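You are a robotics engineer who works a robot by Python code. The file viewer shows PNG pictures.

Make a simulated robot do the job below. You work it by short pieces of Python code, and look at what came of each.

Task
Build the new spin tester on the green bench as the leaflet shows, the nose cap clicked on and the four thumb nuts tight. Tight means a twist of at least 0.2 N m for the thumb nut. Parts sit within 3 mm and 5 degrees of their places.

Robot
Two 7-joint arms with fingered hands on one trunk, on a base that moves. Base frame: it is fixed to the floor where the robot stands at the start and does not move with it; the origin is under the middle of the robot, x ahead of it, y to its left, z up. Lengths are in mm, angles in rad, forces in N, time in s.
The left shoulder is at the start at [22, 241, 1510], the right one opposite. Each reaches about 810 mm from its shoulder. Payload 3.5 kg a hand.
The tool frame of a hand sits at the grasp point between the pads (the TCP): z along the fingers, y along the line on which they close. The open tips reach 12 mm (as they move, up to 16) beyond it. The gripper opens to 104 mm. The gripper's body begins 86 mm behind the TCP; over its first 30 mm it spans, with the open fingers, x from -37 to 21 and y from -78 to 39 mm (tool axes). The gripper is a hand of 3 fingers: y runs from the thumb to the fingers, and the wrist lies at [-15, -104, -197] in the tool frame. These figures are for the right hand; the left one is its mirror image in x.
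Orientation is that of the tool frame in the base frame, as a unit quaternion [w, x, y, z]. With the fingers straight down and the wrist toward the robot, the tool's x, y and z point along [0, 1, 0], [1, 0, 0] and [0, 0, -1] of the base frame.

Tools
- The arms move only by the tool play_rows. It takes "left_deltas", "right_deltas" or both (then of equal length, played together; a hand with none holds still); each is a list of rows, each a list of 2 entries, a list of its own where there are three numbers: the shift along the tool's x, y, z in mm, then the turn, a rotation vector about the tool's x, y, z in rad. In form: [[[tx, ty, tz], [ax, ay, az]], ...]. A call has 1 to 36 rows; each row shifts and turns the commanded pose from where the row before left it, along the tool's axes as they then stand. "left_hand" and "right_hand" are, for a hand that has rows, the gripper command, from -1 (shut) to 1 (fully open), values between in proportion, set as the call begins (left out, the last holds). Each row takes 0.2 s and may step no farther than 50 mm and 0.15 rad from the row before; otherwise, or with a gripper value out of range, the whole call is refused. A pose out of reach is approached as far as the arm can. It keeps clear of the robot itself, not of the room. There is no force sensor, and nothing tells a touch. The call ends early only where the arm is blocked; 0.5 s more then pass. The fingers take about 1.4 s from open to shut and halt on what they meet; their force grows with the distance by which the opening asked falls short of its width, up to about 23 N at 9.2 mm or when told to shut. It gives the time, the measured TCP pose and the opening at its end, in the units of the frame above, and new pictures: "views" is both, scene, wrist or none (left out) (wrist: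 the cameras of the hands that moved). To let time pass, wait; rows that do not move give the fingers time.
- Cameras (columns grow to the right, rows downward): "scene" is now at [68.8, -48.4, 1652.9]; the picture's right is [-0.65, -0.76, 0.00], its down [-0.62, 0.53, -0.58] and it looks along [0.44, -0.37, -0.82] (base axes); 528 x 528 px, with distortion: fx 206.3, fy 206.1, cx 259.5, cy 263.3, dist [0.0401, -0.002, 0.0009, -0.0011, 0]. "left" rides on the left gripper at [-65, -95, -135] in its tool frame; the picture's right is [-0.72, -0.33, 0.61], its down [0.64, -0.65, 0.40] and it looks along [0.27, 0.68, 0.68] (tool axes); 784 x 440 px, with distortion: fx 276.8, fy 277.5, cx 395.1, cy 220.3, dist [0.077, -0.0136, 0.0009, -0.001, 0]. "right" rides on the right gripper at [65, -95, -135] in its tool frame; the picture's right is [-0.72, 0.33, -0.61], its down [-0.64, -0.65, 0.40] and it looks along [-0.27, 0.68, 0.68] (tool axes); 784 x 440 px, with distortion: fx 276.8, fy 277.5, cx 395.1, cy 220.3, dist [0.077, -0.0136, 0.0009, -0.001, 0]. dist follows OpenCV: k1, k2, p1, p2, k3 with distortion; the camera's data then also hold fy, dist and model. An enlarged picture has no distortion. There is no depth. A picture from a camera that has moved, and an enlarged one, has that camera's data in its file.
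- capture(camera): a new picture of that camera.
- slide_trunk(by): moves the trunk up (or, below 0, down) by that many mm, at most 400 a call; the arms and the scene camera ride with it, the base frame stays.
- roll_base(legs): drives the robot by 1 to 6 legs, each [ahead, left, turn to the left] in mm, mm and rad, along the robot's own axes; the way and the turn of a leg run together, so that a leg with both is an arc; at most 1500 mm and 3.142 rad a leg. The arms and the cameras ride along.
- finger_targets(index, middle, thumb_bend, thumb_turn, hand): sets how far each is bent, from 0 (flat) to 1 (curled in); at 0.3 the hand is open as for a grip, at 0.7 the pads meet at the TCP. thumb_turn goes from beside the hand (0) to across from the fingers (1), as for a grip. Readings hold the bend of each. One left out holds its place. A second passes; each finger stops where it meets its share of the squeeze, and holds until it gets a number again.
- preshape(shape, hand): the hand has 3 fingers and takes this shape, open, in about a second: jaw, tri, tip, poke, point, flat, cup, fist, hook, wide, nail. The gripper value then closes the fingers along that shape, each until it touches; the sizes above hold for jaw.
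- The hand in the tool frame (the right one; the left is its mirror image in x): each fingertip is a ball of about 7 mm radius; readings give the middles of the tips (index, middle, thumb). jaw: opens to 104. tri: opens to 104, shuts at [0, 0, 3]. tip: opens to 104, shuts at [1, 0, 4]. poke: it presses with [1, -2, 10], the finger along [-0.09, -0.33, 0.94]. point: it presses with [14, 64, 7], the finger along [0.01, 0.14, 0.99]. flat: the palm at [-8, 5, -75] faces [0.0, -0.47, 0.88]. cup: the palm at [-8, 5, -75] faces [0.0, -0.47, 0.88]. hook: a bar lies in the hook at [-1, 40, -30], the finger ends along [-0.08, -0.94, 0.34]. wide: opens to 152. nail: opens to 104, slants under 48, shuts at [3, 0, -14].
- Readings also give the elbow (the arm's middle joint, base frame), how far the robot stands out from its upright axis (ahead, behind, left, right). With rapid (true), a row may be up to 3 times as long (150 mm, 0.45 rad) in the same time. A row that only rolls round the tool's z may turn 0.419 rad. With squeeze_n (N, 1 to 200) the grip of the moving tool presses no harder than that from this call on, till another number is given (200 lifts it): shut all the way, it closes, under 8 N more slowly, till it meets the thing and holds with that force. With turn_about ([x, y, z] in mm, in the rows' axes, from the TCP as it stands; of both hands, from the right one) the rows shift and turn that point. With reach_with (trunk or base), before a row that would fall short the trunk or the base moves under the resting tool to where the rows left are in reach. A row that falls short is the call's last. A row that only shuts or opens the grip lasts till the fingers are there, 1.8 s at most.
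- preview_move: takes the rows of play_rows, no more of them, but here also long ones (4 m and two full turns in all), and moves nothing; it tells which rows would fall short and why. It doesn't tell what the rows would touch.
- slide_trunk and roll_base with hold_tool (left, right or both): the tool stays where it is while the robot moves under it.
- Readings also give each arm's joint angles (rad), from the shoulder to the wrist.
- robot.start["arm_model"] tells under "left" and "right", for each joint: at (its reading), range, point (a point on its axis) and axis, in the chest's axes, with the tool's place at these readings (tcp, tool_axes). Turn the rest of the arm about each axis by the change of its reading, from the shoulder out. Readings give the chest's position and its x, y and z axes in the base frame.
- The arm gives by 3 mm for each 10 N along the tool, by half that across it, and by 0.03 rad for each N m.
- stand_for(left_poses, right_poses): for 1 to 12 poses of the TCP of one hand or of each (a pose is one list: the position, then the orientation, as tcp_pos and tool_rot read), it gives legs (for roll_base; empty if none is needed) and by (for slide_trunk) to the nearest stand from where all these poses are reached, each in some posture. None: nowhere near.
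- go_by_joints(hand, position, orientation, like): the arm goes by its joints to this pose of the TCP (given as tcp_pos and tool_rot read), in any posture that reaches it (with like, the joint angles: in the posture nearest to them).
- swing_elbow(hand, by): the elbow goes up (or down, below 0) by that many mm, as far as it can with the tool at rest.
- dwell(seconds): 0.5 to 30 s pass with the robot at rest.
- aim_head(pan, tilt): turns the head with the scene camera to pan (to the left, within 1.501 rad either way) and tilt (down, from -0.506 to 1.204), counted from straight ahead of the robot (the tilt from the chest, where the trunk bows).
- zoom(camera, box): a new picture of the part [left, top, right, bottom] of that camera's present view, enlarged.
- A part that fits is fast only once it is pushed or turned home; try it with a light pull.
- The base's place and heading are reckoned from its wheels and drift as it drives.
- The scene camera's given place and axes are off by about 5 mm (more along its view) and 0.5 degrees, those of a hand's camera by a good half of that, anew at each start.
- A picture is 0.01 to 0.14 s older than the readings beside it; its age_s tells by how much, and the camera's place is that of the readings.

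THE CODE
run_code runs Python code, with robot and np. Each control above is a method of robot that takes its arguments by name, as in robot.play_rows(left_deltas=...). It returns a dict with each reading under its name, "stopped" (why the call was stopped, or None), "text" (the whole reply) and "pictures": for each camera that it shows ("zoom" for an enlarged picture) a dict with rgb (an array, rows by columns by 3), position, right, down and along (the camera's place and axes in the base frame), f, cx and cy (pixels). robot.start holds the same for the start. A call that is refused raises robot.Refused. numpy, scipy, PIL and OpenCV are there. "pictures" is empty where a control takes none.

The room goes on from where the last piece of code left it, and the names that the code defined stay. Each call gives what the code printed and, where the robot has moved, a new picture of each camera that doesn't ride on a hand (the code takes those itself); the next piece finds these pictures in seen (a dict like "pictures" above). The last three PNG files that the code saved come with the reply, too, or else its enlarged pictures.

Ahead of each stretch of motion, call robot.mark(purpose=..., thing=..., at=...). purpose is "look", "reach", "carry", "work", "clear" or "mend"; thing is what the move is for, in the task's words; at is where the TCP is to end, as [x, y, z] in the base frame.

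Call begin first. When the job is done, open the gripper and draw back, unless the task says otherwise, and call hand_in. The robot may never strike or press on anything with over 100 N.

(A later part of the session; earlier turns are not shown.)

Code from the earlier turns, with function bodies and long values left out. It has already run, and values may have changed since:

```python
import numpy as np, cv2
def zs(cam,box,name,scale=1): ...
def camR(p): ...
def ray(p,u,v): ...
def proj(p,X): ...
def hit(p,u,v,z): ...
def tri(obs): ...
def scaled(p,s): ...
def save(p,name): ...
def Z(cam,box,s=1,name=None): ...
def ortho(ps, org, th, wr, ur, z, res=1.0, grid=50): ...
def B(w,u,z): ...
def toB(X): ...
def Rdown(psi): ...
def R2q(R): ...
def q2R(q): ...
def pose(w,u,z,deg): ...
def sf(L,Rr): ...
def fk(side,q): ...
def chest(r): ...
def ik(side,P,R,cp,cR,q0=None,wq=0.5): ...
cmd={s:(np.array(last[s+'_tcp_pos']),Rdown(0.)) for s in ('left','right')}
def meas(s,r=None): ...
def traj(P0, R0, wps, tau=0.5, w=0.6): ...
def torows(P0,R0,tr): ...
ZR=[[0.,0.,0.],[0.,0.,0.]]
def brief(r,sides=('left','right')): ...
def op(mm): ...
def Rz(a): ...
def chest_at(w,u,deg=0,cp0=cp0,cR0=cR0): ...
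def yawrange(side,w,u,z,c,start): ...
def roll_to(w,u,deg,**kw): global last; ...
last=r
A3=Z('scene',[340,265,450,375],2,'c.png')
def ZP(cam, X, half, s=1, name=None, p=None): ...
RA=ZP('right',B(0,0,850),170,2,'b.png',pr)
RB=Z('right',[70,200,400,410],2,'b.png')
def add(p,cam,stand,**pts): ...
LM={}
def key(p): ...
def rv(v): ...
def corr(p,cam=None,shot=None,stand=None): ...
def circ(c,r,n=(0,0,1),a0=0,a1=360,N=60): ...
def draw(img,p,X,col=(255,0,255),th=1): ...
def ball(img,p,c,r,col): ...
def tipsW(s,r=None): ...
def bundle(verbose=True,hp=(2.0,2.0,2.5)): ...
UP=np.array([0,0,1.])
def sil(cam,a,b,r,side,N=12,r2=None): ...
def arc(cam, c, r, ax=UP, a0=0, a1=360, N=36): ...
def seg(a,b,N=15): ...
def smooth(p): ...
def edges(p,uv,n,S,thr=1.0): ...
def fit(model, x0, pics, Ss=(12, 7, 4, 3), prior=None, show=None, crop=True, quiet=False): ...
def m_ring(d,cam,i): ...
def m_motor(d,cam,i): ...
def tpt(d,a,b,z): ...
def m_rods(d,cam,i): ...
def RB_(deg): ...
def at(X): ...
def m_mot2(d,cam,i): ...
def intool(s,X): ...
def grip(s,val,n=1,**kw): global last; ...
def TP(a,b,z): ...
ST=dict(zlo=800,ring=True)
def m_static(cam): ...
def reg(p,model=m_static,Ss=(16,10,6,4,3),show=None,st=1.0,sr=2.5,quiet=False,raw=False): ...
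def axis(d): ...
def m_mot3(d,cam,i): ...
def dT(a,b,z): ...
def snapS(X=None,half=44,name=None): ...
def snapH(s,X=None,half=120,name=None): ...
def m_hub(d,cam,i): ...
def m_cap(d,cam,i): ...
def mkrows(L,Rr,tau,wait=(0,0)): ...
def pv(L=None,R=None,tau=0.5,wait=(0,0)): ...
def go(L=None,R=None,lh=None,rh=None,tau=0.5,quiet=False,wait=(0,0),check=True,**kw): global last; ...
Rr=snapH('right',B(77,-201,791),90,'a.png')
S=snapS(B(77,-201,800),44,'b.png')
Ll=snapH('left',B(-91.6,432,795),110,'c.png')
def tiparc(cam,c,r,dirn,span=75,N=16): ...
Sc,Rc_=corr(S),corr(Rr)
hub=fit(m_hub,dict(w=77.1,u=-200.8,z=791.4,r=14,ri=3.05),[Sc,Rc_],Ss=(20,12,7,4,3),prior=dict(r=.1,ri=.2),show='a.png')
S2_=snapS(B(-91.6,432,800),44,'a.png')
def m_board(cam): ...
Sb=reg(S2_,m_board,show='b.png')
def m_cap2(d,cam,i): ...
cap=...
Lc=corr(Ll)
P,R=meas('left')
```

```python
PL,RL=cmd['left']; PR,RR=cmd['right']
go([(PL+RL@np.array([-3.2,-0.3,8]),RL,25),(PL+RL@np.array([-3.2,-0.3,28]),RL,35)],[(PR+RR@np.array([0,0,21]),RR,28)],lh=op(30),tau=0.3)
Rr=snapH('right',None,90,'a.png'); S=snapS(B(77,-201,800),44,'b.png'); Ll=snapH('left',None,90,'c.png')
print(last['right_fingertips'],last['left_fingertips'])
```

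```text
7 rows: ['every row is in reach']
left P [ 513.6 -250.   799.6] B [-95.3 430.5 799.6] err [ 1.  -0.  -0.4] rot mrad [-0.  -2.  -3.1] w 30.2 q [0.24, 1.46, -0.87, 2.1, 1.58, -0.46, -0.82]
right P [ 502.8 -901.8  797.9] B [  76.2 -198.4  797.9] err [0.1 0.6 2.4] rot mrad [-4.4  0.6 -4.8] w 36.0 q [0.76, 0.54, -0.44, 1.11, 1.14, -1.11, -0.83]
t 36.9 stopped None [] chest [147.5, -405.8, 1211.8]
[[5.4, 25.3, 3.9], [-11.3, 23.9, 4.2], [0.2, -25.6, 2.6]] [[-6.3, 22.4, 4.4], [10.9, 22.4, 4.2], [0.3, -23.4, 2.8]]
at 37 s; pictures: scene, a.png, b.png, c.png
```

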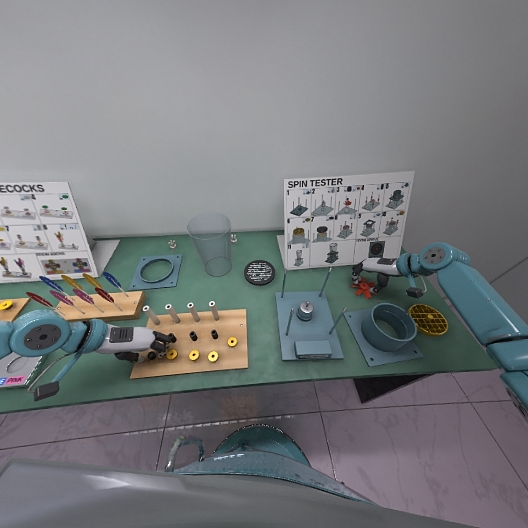

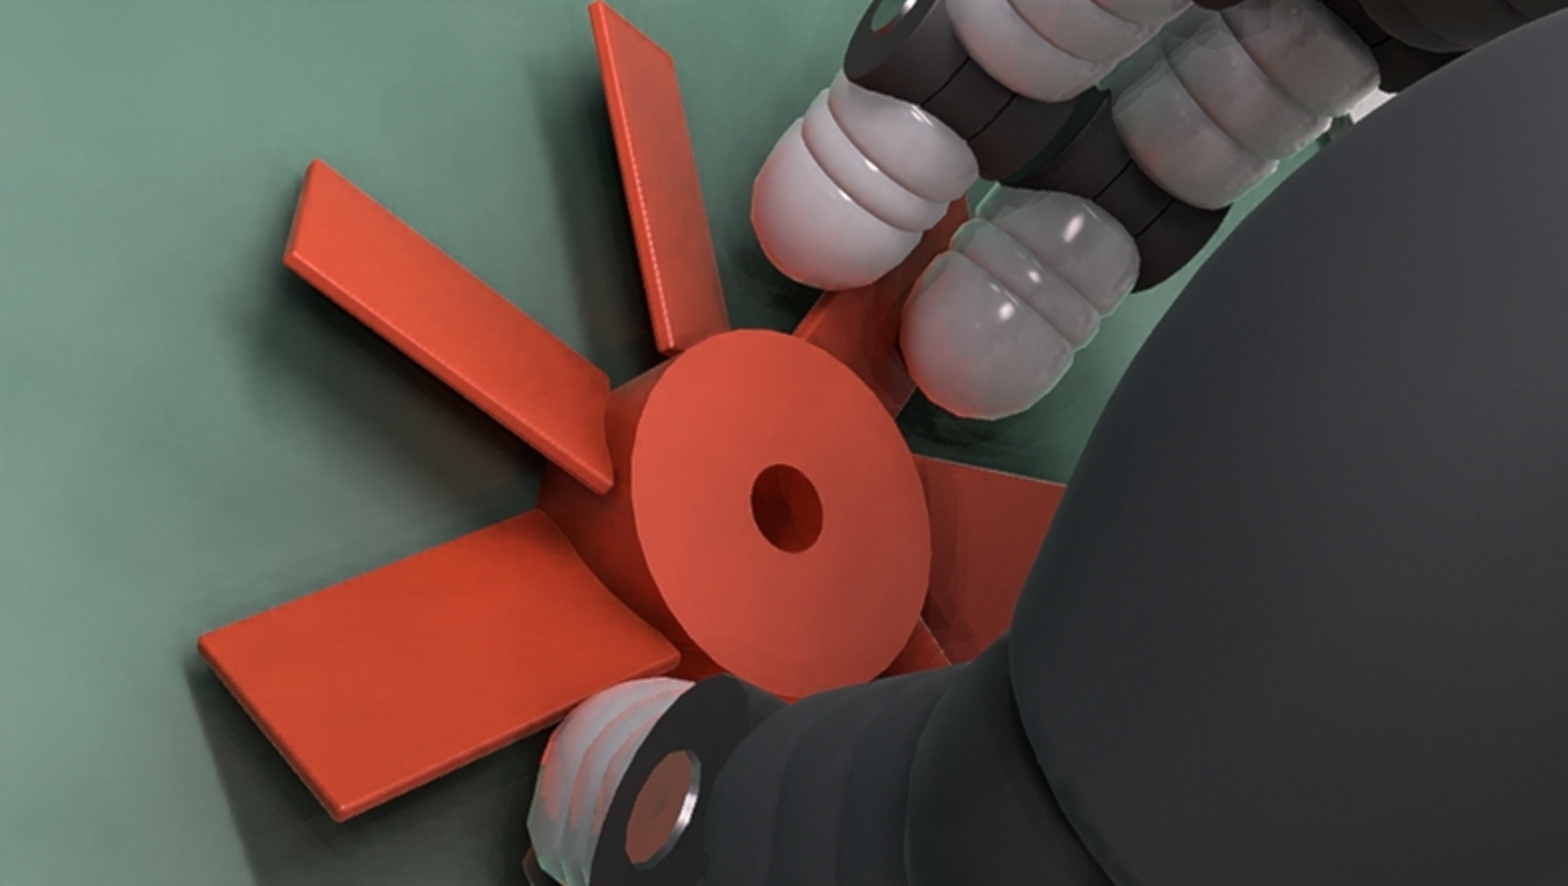

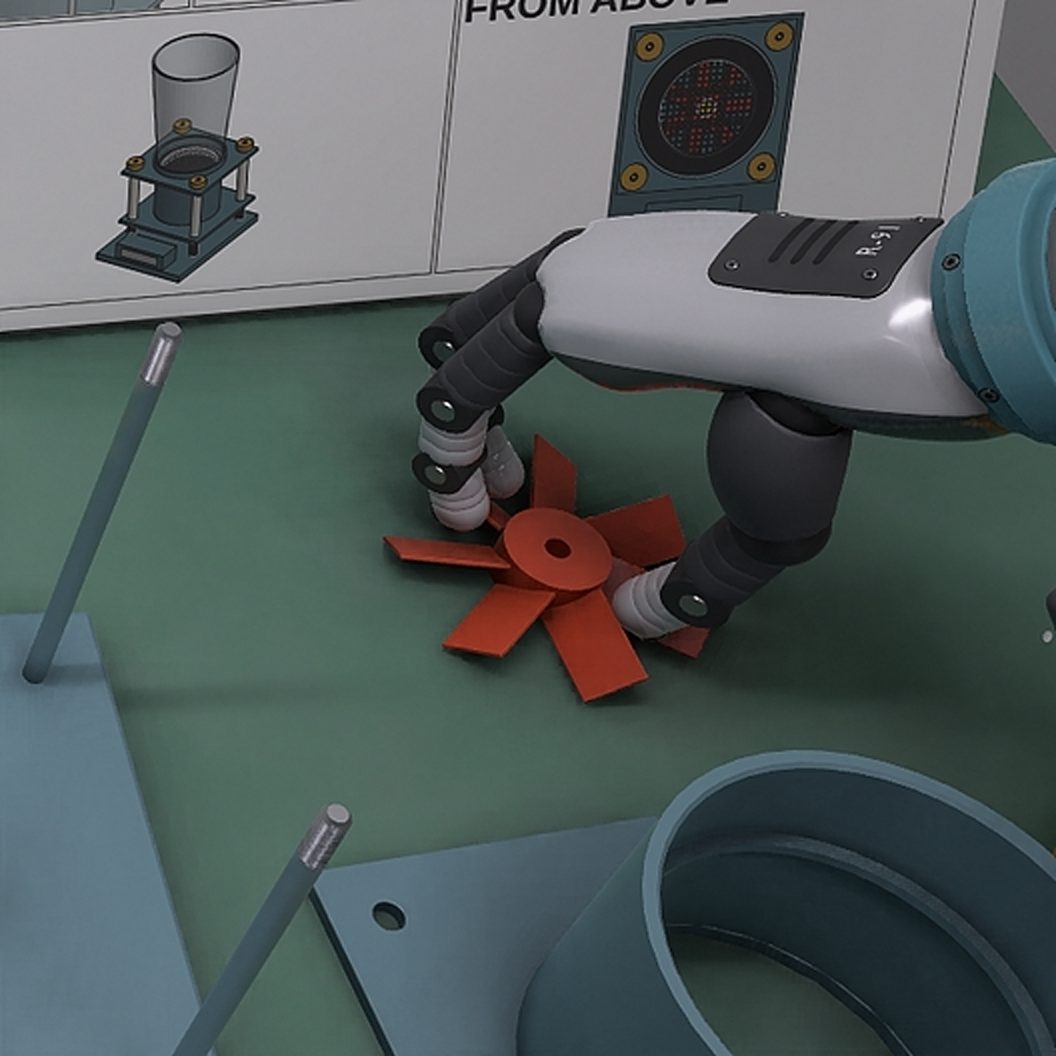

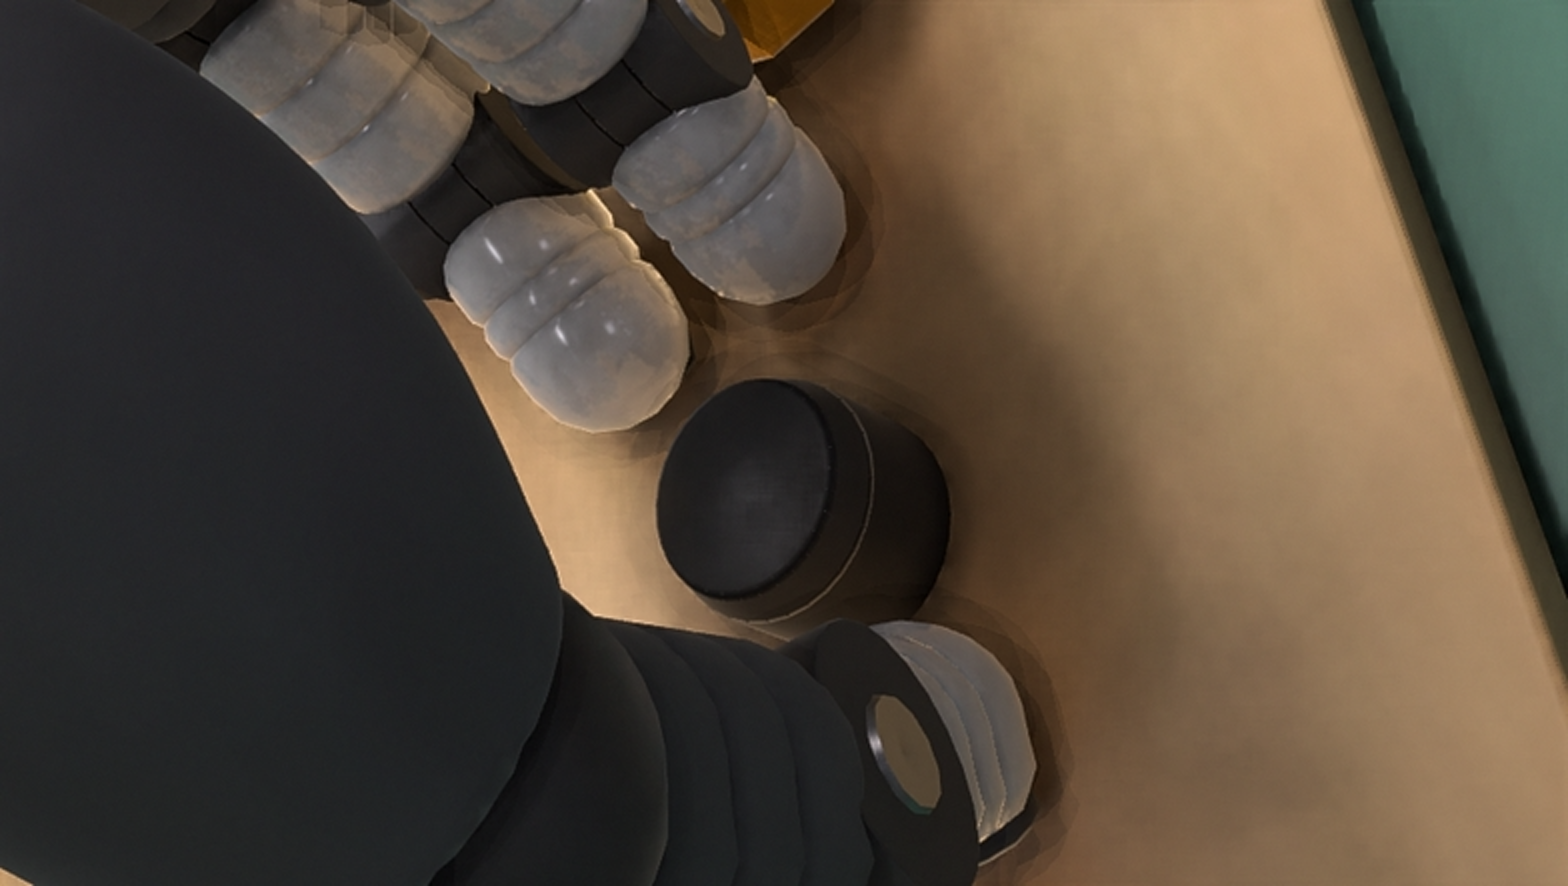

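```python
r=robot.play_rows(left_deltas=[ZR],right_deltas=[ZR],left_hand=-1,right_hand=-1,squeeze_n=7); last=r; brief(r)
print(last['right_fingertips'],last['left_fingertips'])
Rr=snapH('right',None,90,'a.png'); S=snapS(B(77,-201,800),44,'b.png'); Ll=snapH('left',None,90,'c.png')
```

```text
left P [ 513.6 -250.4  799.9] B [-95.1 430.1 799.9] err [ 1.  -0.4 -0.1] rot mrad [-2.  -2.  -3.1] w 16.5 q [0.23, 1.46, -0.87, 2.1, 1.58, -0.46, -0.82]
right P [ 503.3 -901.7  797.9] B [  76.6 -198.2  797.9] err [0.6 0.7 2.4] rot mrad [-2.8 -0.5 -4.8] w 27.4 q [0.76, 0.54, -0.45, 1.11, 1.14, -1.11, -0.83]
t 37.7 stopped None [] chest [147.7, -406.0, 1211.8]
[[7.1, 20.2, 4.0], [-10.6, 18.2, 4.3], [0.2, -25.6, 2.6]] [[-5.9, 15.0, 3.7], [10.9, 12.4, 4.2], [-0.3, -17.4, 3.1]]
at 38 s; pictures: scene, a.png, b.png, c.png
```

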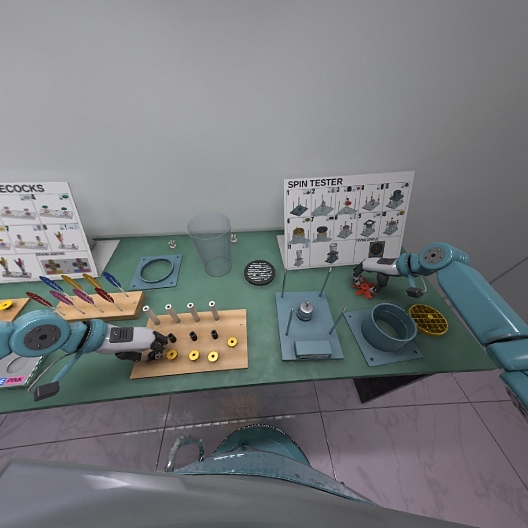

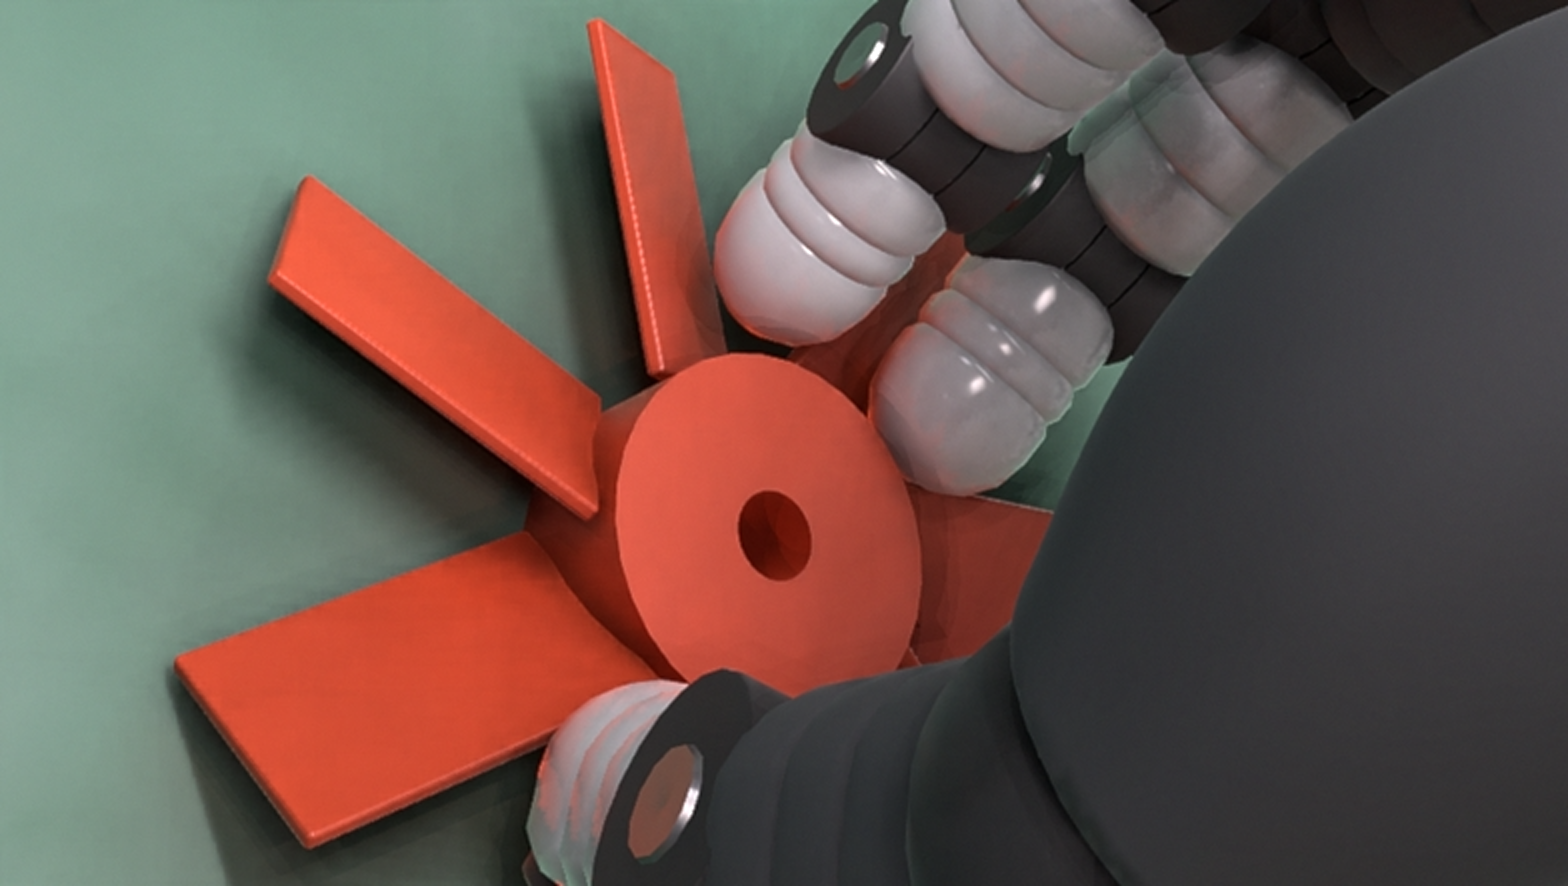

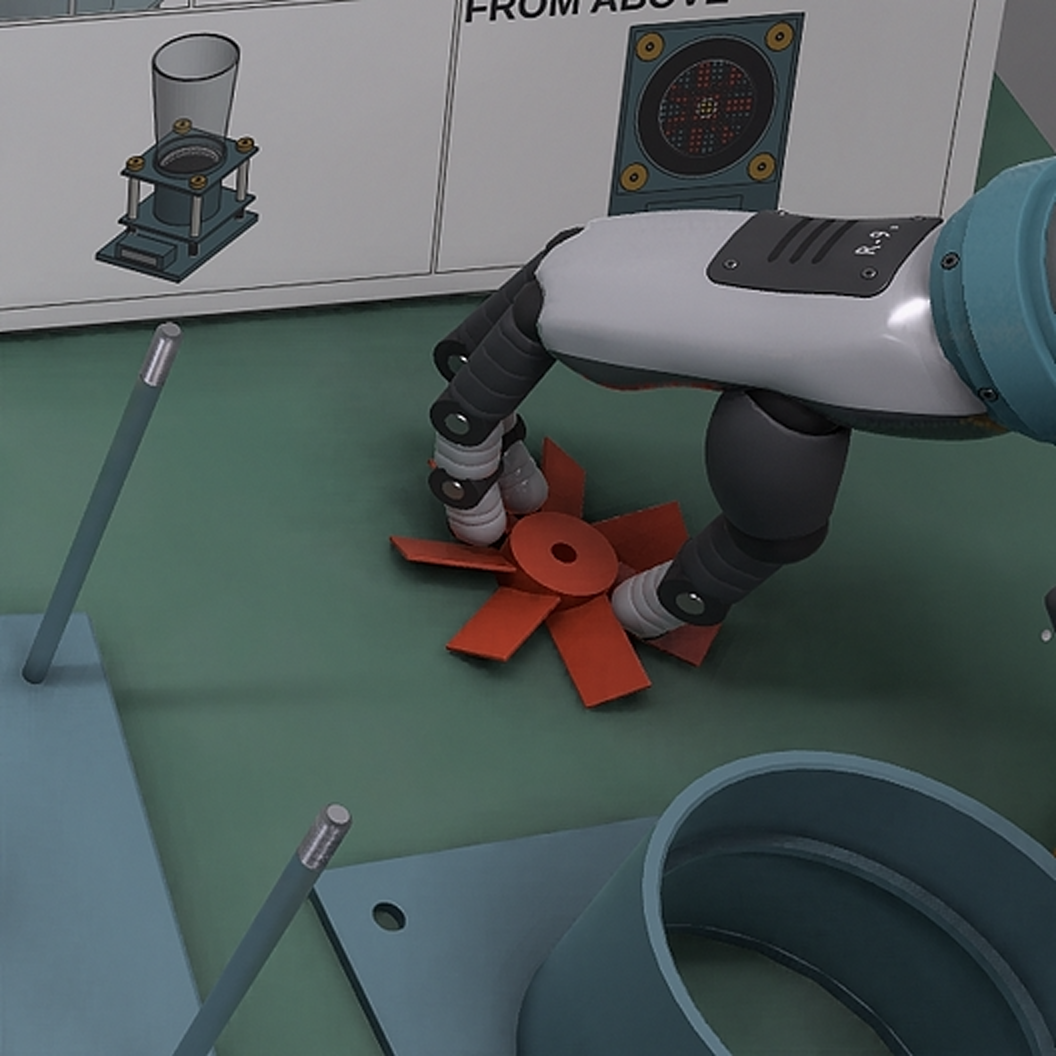

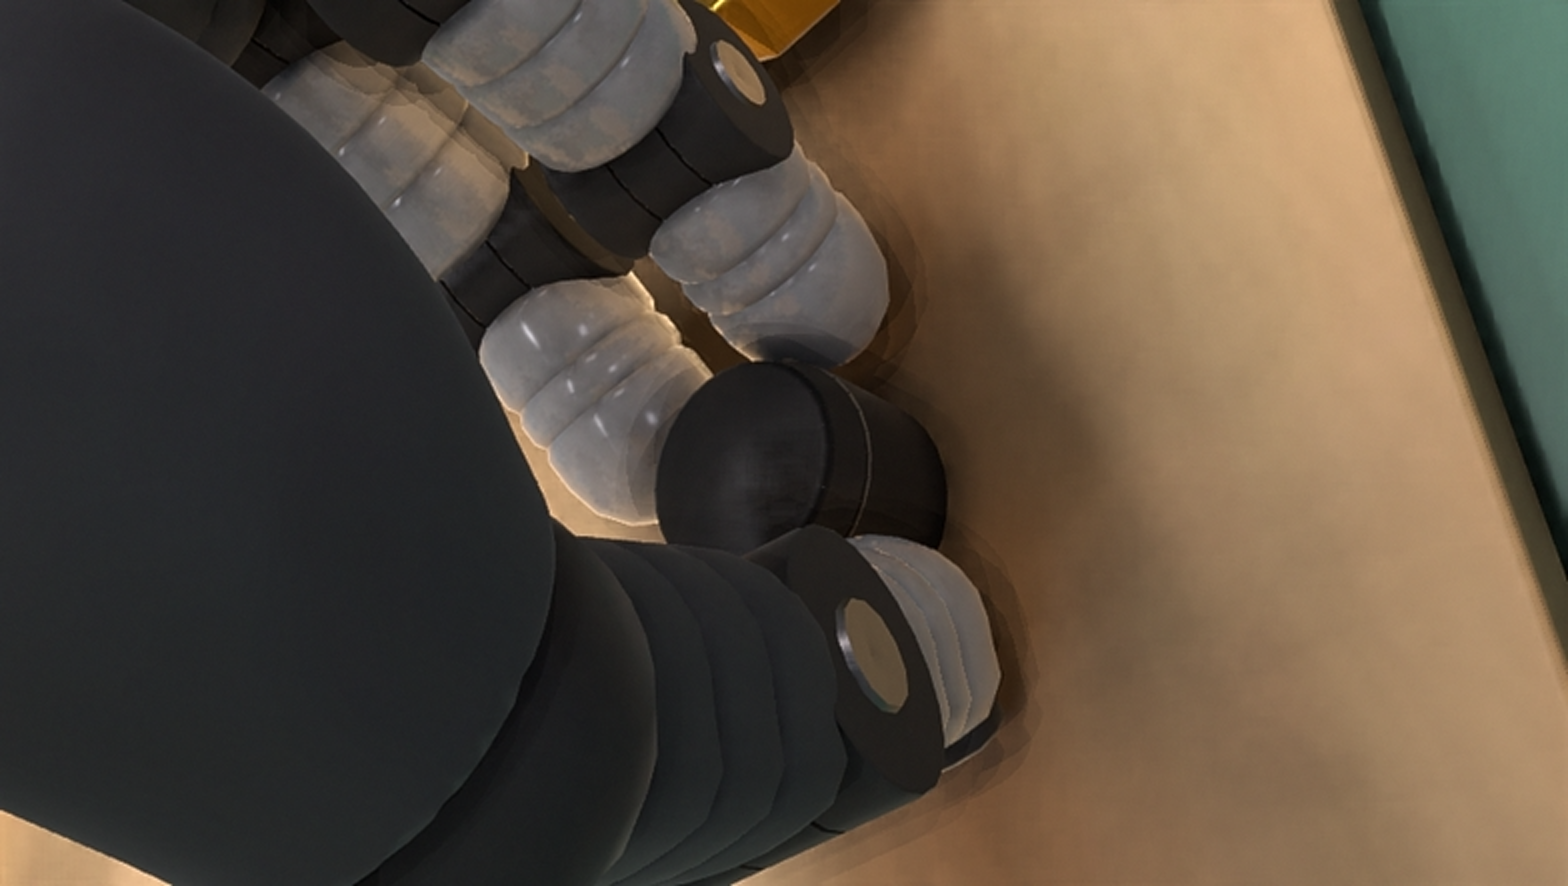

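```python
robot.mark(purpose='carry',thing='fan',at=at(TP(0,0,853)))
PL,RL=cmd['left']; PR,RR=cmd['right']
go([(PL+[0,0,20],RL,35)],[(PR+[0,0,20],RR,30)],tau=0.3,wait=(2,2))
print(last['right_fingertips'],last['left_fingertips'])
Rr=snapH('right',None,110,'a.png'); S=snapS(B(77,-201,800),44,'b.png'); Ll=snapH('left',None,90,'c.png')
```

```text
7 rows: ['every row is in reach']
left P [ 514.3 -250.3  819.2] B [-94.5 430.4 819.2] err [ 1.7 -0.3 -0.8] rot mrad [ 2.  -2.  -3.1] w 9.2 q [0.25, 1.52, -0.85, 2.15, 1.59, -0.46, -0.79]
right P [ 500.7 -901.8  816.2] B [  74.1 -199.   816.2] err [-2.   0.6  0.7] rot mrad [-2.8 -0.5 -6.5] w 1.1 q [0.77, 0.56, -0.44, 1.17, 1.13, -1.16, -0.78]
t 39.7 stopped None [] chest [147.9, -406.1, 1211.7]
[[5.6, 2.7, 3.9], [-11.0, 6.4, 3.7], [0.0, -10.2, 3.0]] [[-5.4, 10.6, 4.4], [11.0, 10.9, 4.0], [-0.2, -14.4, 3.2]]
at 40 s; pictures: scene, a.png, b.png, c.png
```

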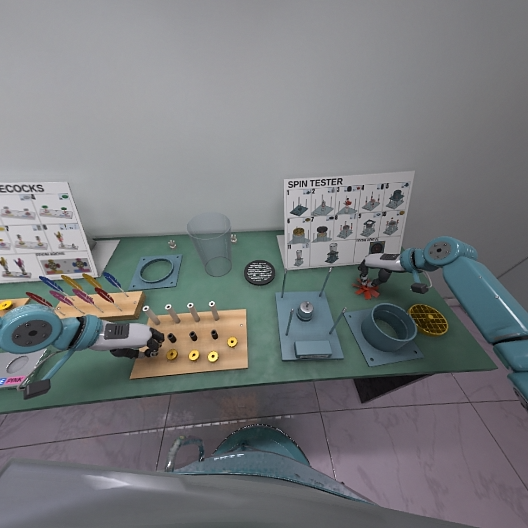

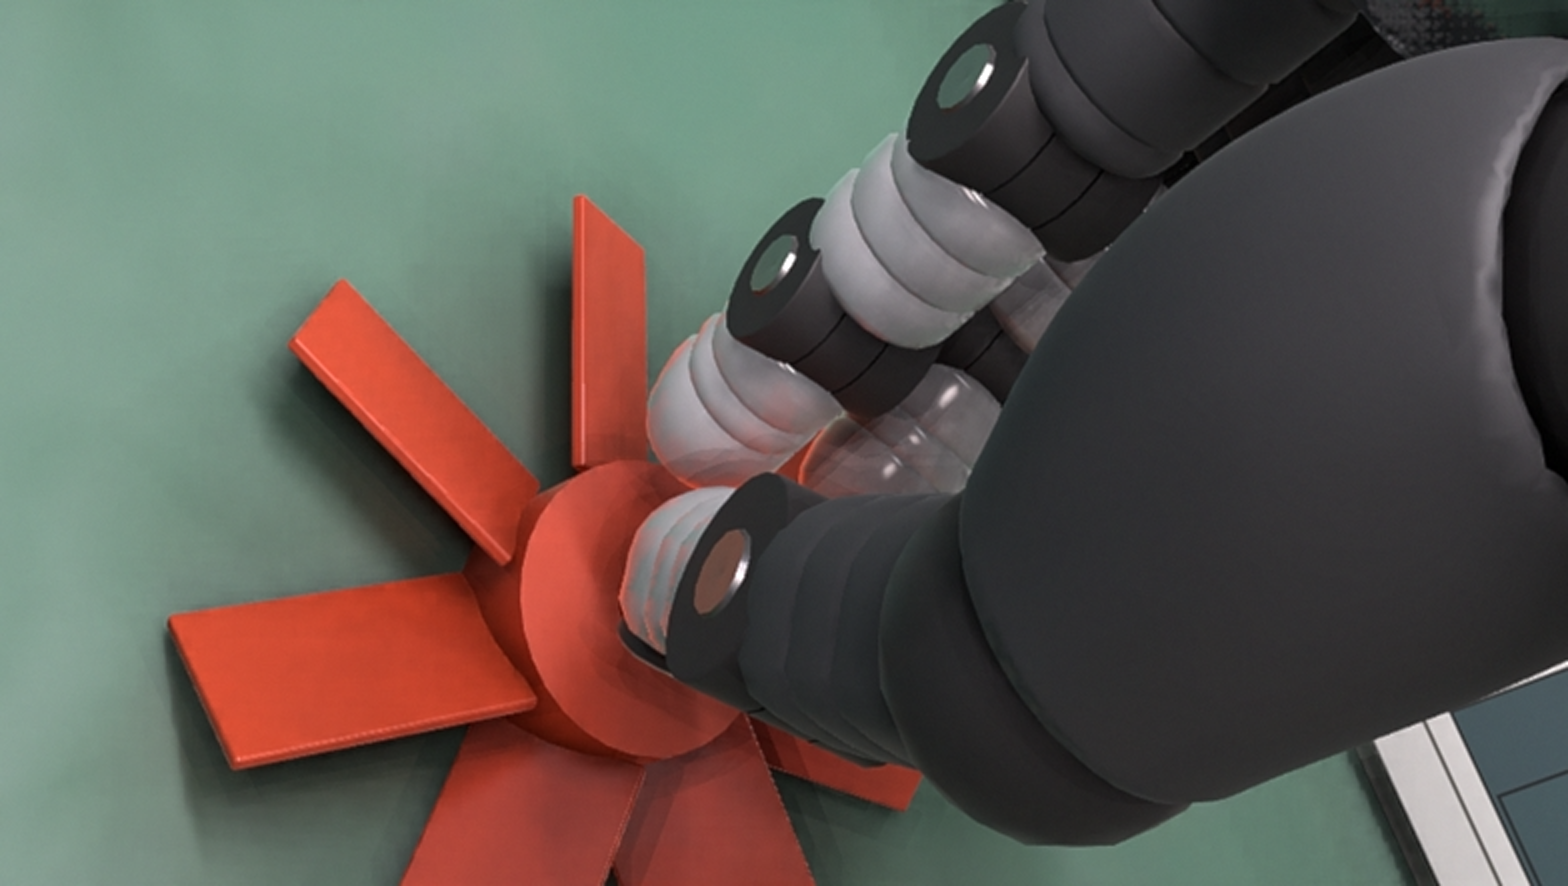

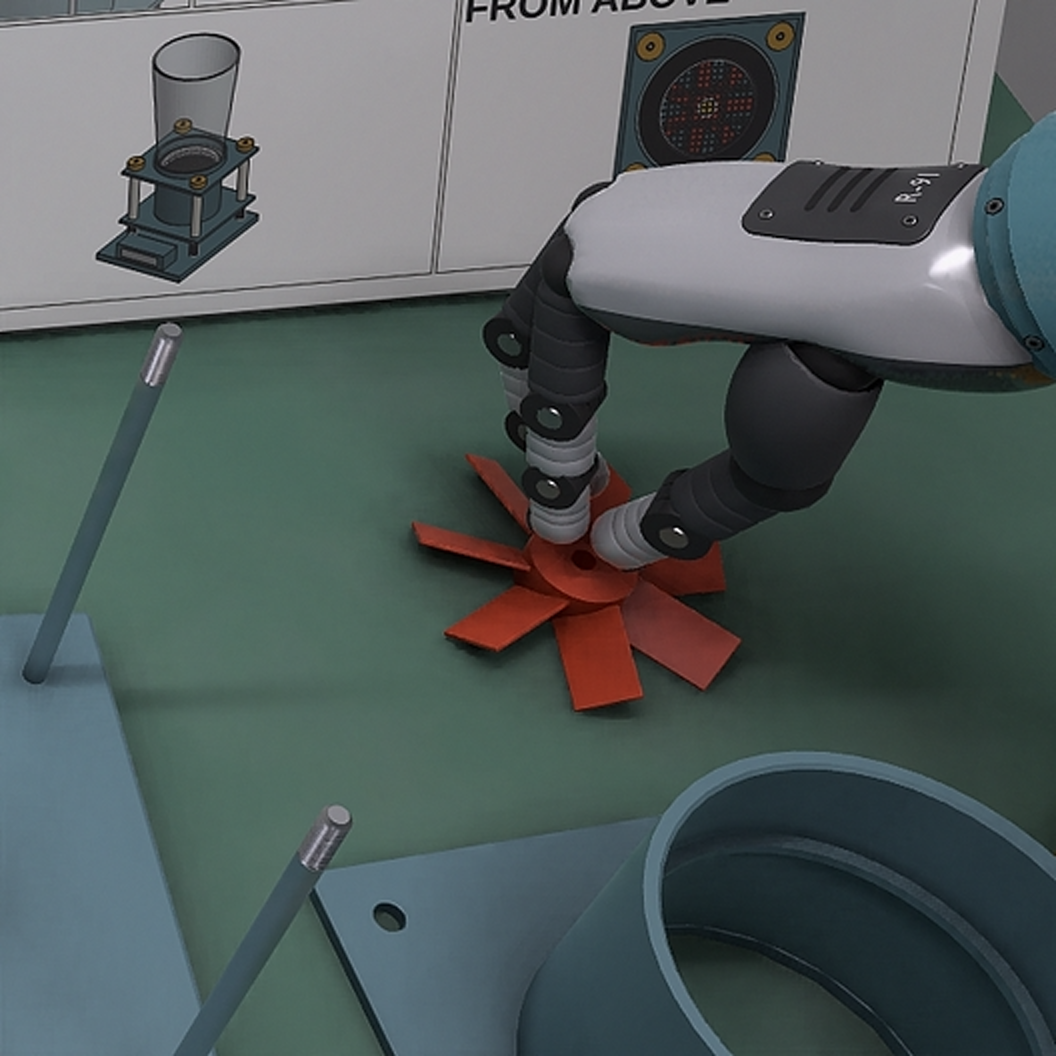

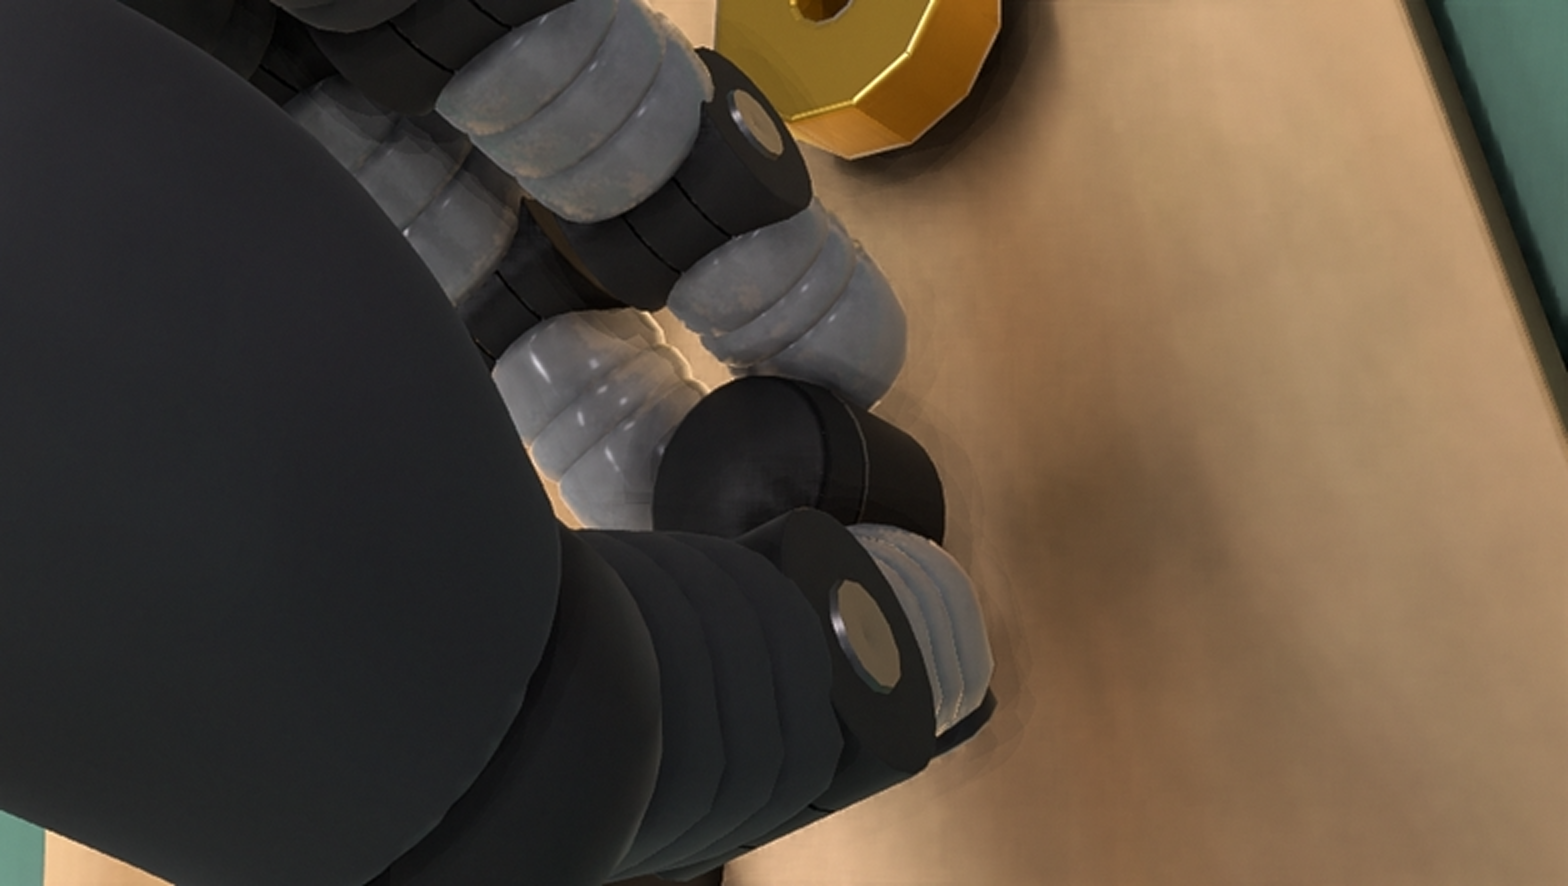

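```python
def m_fan(d,cam,i,root=17):
    ax=axis(d); c=B(d['w'],d['u'],d['z']); e1=B(1,0,0)-B(0,0,0); e1=e1-ax*(e1@ax); e1/=np.linalg.norm(e1); e2=np.cross(ax,e1)
    out=[arc(cam,c,14.0,ax,N=30),arc(cam,c,3.25,ax,N=14)]
    for k in range(7):
        a=np.radians(d['th']+k*360/7); er=np.cos(a)*e1+np.sin(a)*e2; et=np.cross(ax,er)
        hi=lambda r:c+er*r+et*d.get('hw',FAN['hw'])+ax*d.get('zh',FAN['zh']); lo=lambda r:c+er*r-et*d.get('hw',FAN['hw'])+ax*d.get('zl',FAN['zl']); Rt=d.get('R',FAN['R'])
        out+=[seg(hi(root),hi(Rt-2),7),seg(lo(root+3),lo(Rt-2),6),seg(hi(Rt)*.88+lo(Rt)*.12,hi(Rt)*.12+lo(Rt)*.88,6)]
    return out
FAN=dict(hw=6.8,zh=-2.2,zl=-11.3,R=41.6)
d=fit(m_fan,dict(w=77.04,u=-200.94,z=791.3,th=20,hw=6.8,zh=-2.2,zl=-11.3,R=41.6),[corr(RB),corr(A3),corr(RA)],Ss=(8,5,3,3))
FAN={k:d[k] for k in FAN}
ST0=dict(ST)
Sg=reg(S,quiet=True); c=toB(hit(Sg,583,560,791.3)); t=toB(hit(Sg,411,523,789.2))-c; th=np.degrees(np.arctan2(t[1],t[0]))-9.3; print(c,th)
fan=fit(m_fan,dict(w=c[0],u=c[1],z=791.3,th=th),[Sg],Ss=(8,5,3,3),prior=dict(z=0.05))
Rg=reg(Rr,lambda cam:m_fan(fan,cam,0),Ss=(25,16,10,6,4,3))
fit(m_fan,fan,[Sg,Rg],Ss=(3,),show='a.png');
```

```text
{'w': (77.03, 0.07), 'u': (-200.87, 0.04), 'z': (791.41, 0.12), 'th': (20.51, 0.05), 'hw': (7.21, 0.03), 'zh': (-1.9, 0.1), 'zl': (-10.71, 0.1), 'R': (41.94, 0.05)} inl 490 / 531
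[  72.7 -205.2  791.3] 58.02984461915024
{'w': (72.91, 0.06), 'u': (-205.29, 0.07), 'z': (791.3, 0.05), 'th': (56.87, 0.14)} inl 79 / 177
{'x': (0.53, 0.32), 'y': (0.4, 0.35), 'z': (0.42, 0.39), 'a': (-0.5, 1.93), 'b': (-0.61, 1.94), 'c': (2.9, 1.36)} inl 35 / 177
{'w': (72.94, 0.06), 'u': (-205.29, 0.03), 'z': (791.25, 0.09), 'th': (56.76, 0.07)} inl 117 / 354
at 40 s; pictures: a.png
```

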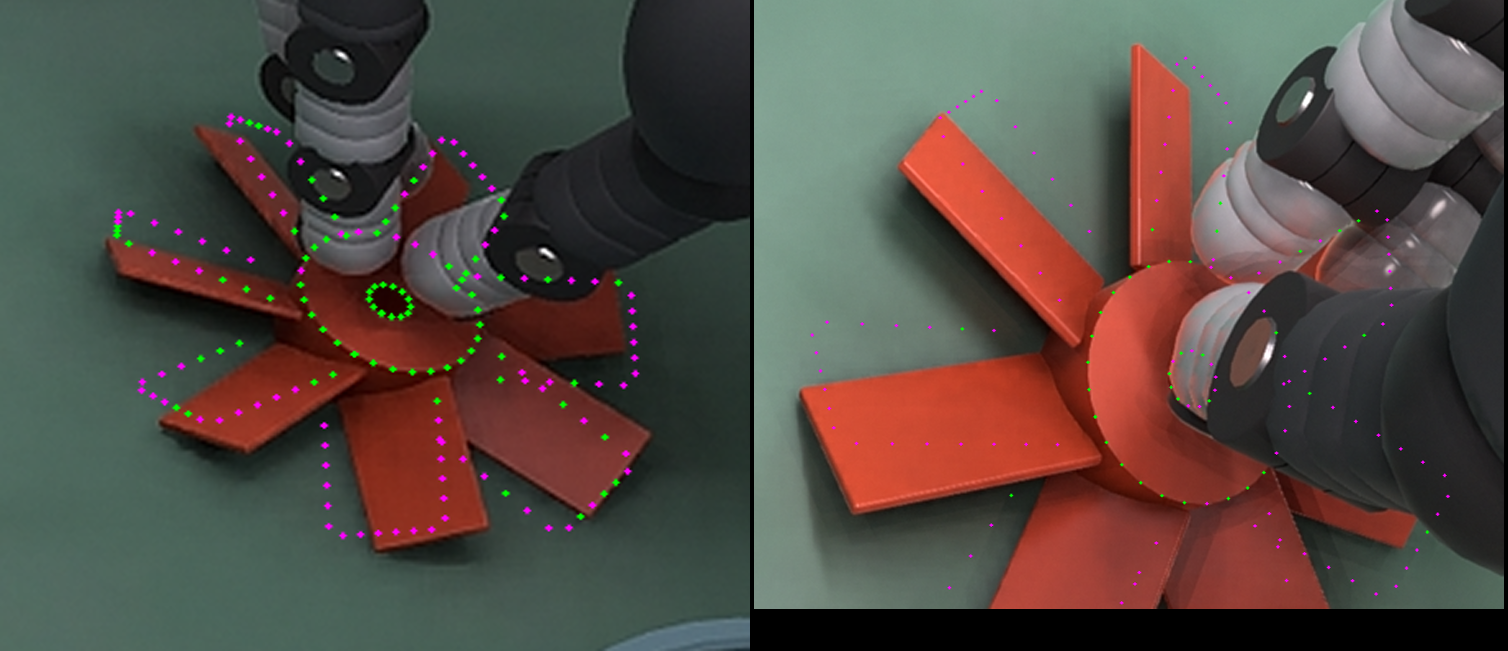

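```python
fan['th']=17.3
fan=fit(m_fan,fan,[Sg],Ss=(10,6,4,3),prior=dict(z=0.05))
Rg=reg(Rr,lambda cam:m_fan(fan,cam,0),Ss=(25,16,10,6,4,3))
fit(m_fan,fan,[Sg,Rg],Ss=(3,),show='a.png');
```

```text
{'w': (72.89, 0.05), 'u': (-205.35, 0.05), 'z': (791.3, 0.05), 'th': (14.78, 0.07)} inl 150 / 177
{'x': (0.74, 0.21), 'y': (0.75, 0.26), 'z': (0.39, 0.25), 'a': (-0.35, 1.28), 'b': (-0.45, 1.38), 'c': (-1.27, 0.74)} inl 90 / 177
{'w': (72.9, 0.04), 'u': (-205.35, 0.02), 'z': (791.3, 0.06), 'th': (14.79, 0.03)} inl 239 / 354
at 40 s; pictures: a.png
```

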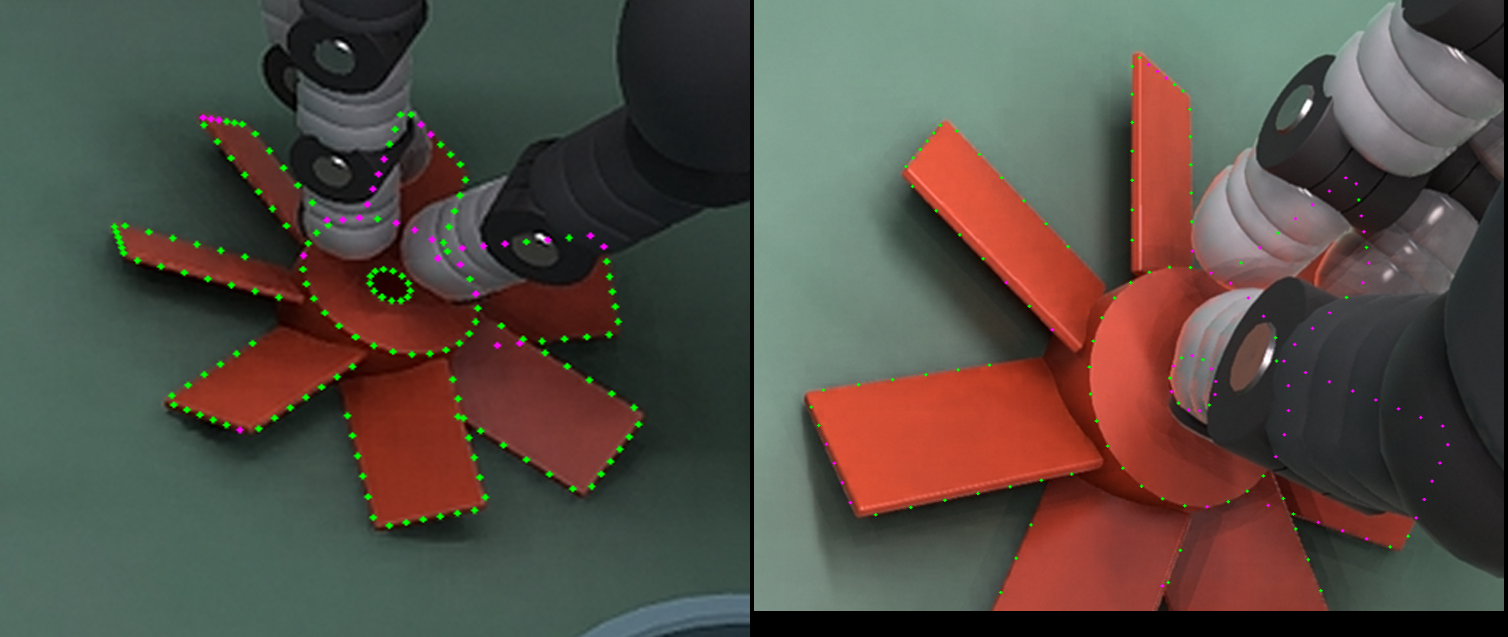

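```python
robot.mark(purpose='mend',thing='fan',at=at(B(78,-213,793)))
last=robot.preshape(shape='tip',hand='right'); print(last['right_fingertips'],last['right_width'])
def pol(r,a): return np.array([r*np.cos(np.radians(a)),r*np.sin(np.radians(a))])
fc=np.array([72.9,-205.35]); pi_=fc+pol(42.3,14.8+6.5); pt_=fc+pol(42.3,220.5+6.5)
ti=np.array(last['right_fingertips'])
sl=np.degrees(np.arctan2(ti[0,0]-ti[2,0],ti[0,1]-ti[2,1])); ch=np.degrees(np.arctan2(*(pi_-pt_)[::-1])); print(sl,ch)
Rf=RB_(ch-sl); mid=(pi_+pt_)/2
Pf=B(*mid,794)-Rf@np.array([(ti[0,0]+ti[2,0])/2-0.6,0.5,0])
Rr=snapH('right',None,200,'a.png'); S=snapS(B(77,-201,800),44,'b.png')
```

```text
[[0.0, 53.9, 4.1], [-8.1, -4.4, -43.9], [-0.3, -56.3, 3.0]] 94.5
0.1559772358617621 34.149999999999984
at 44 s; pictures: scene, a.png, b.png
```

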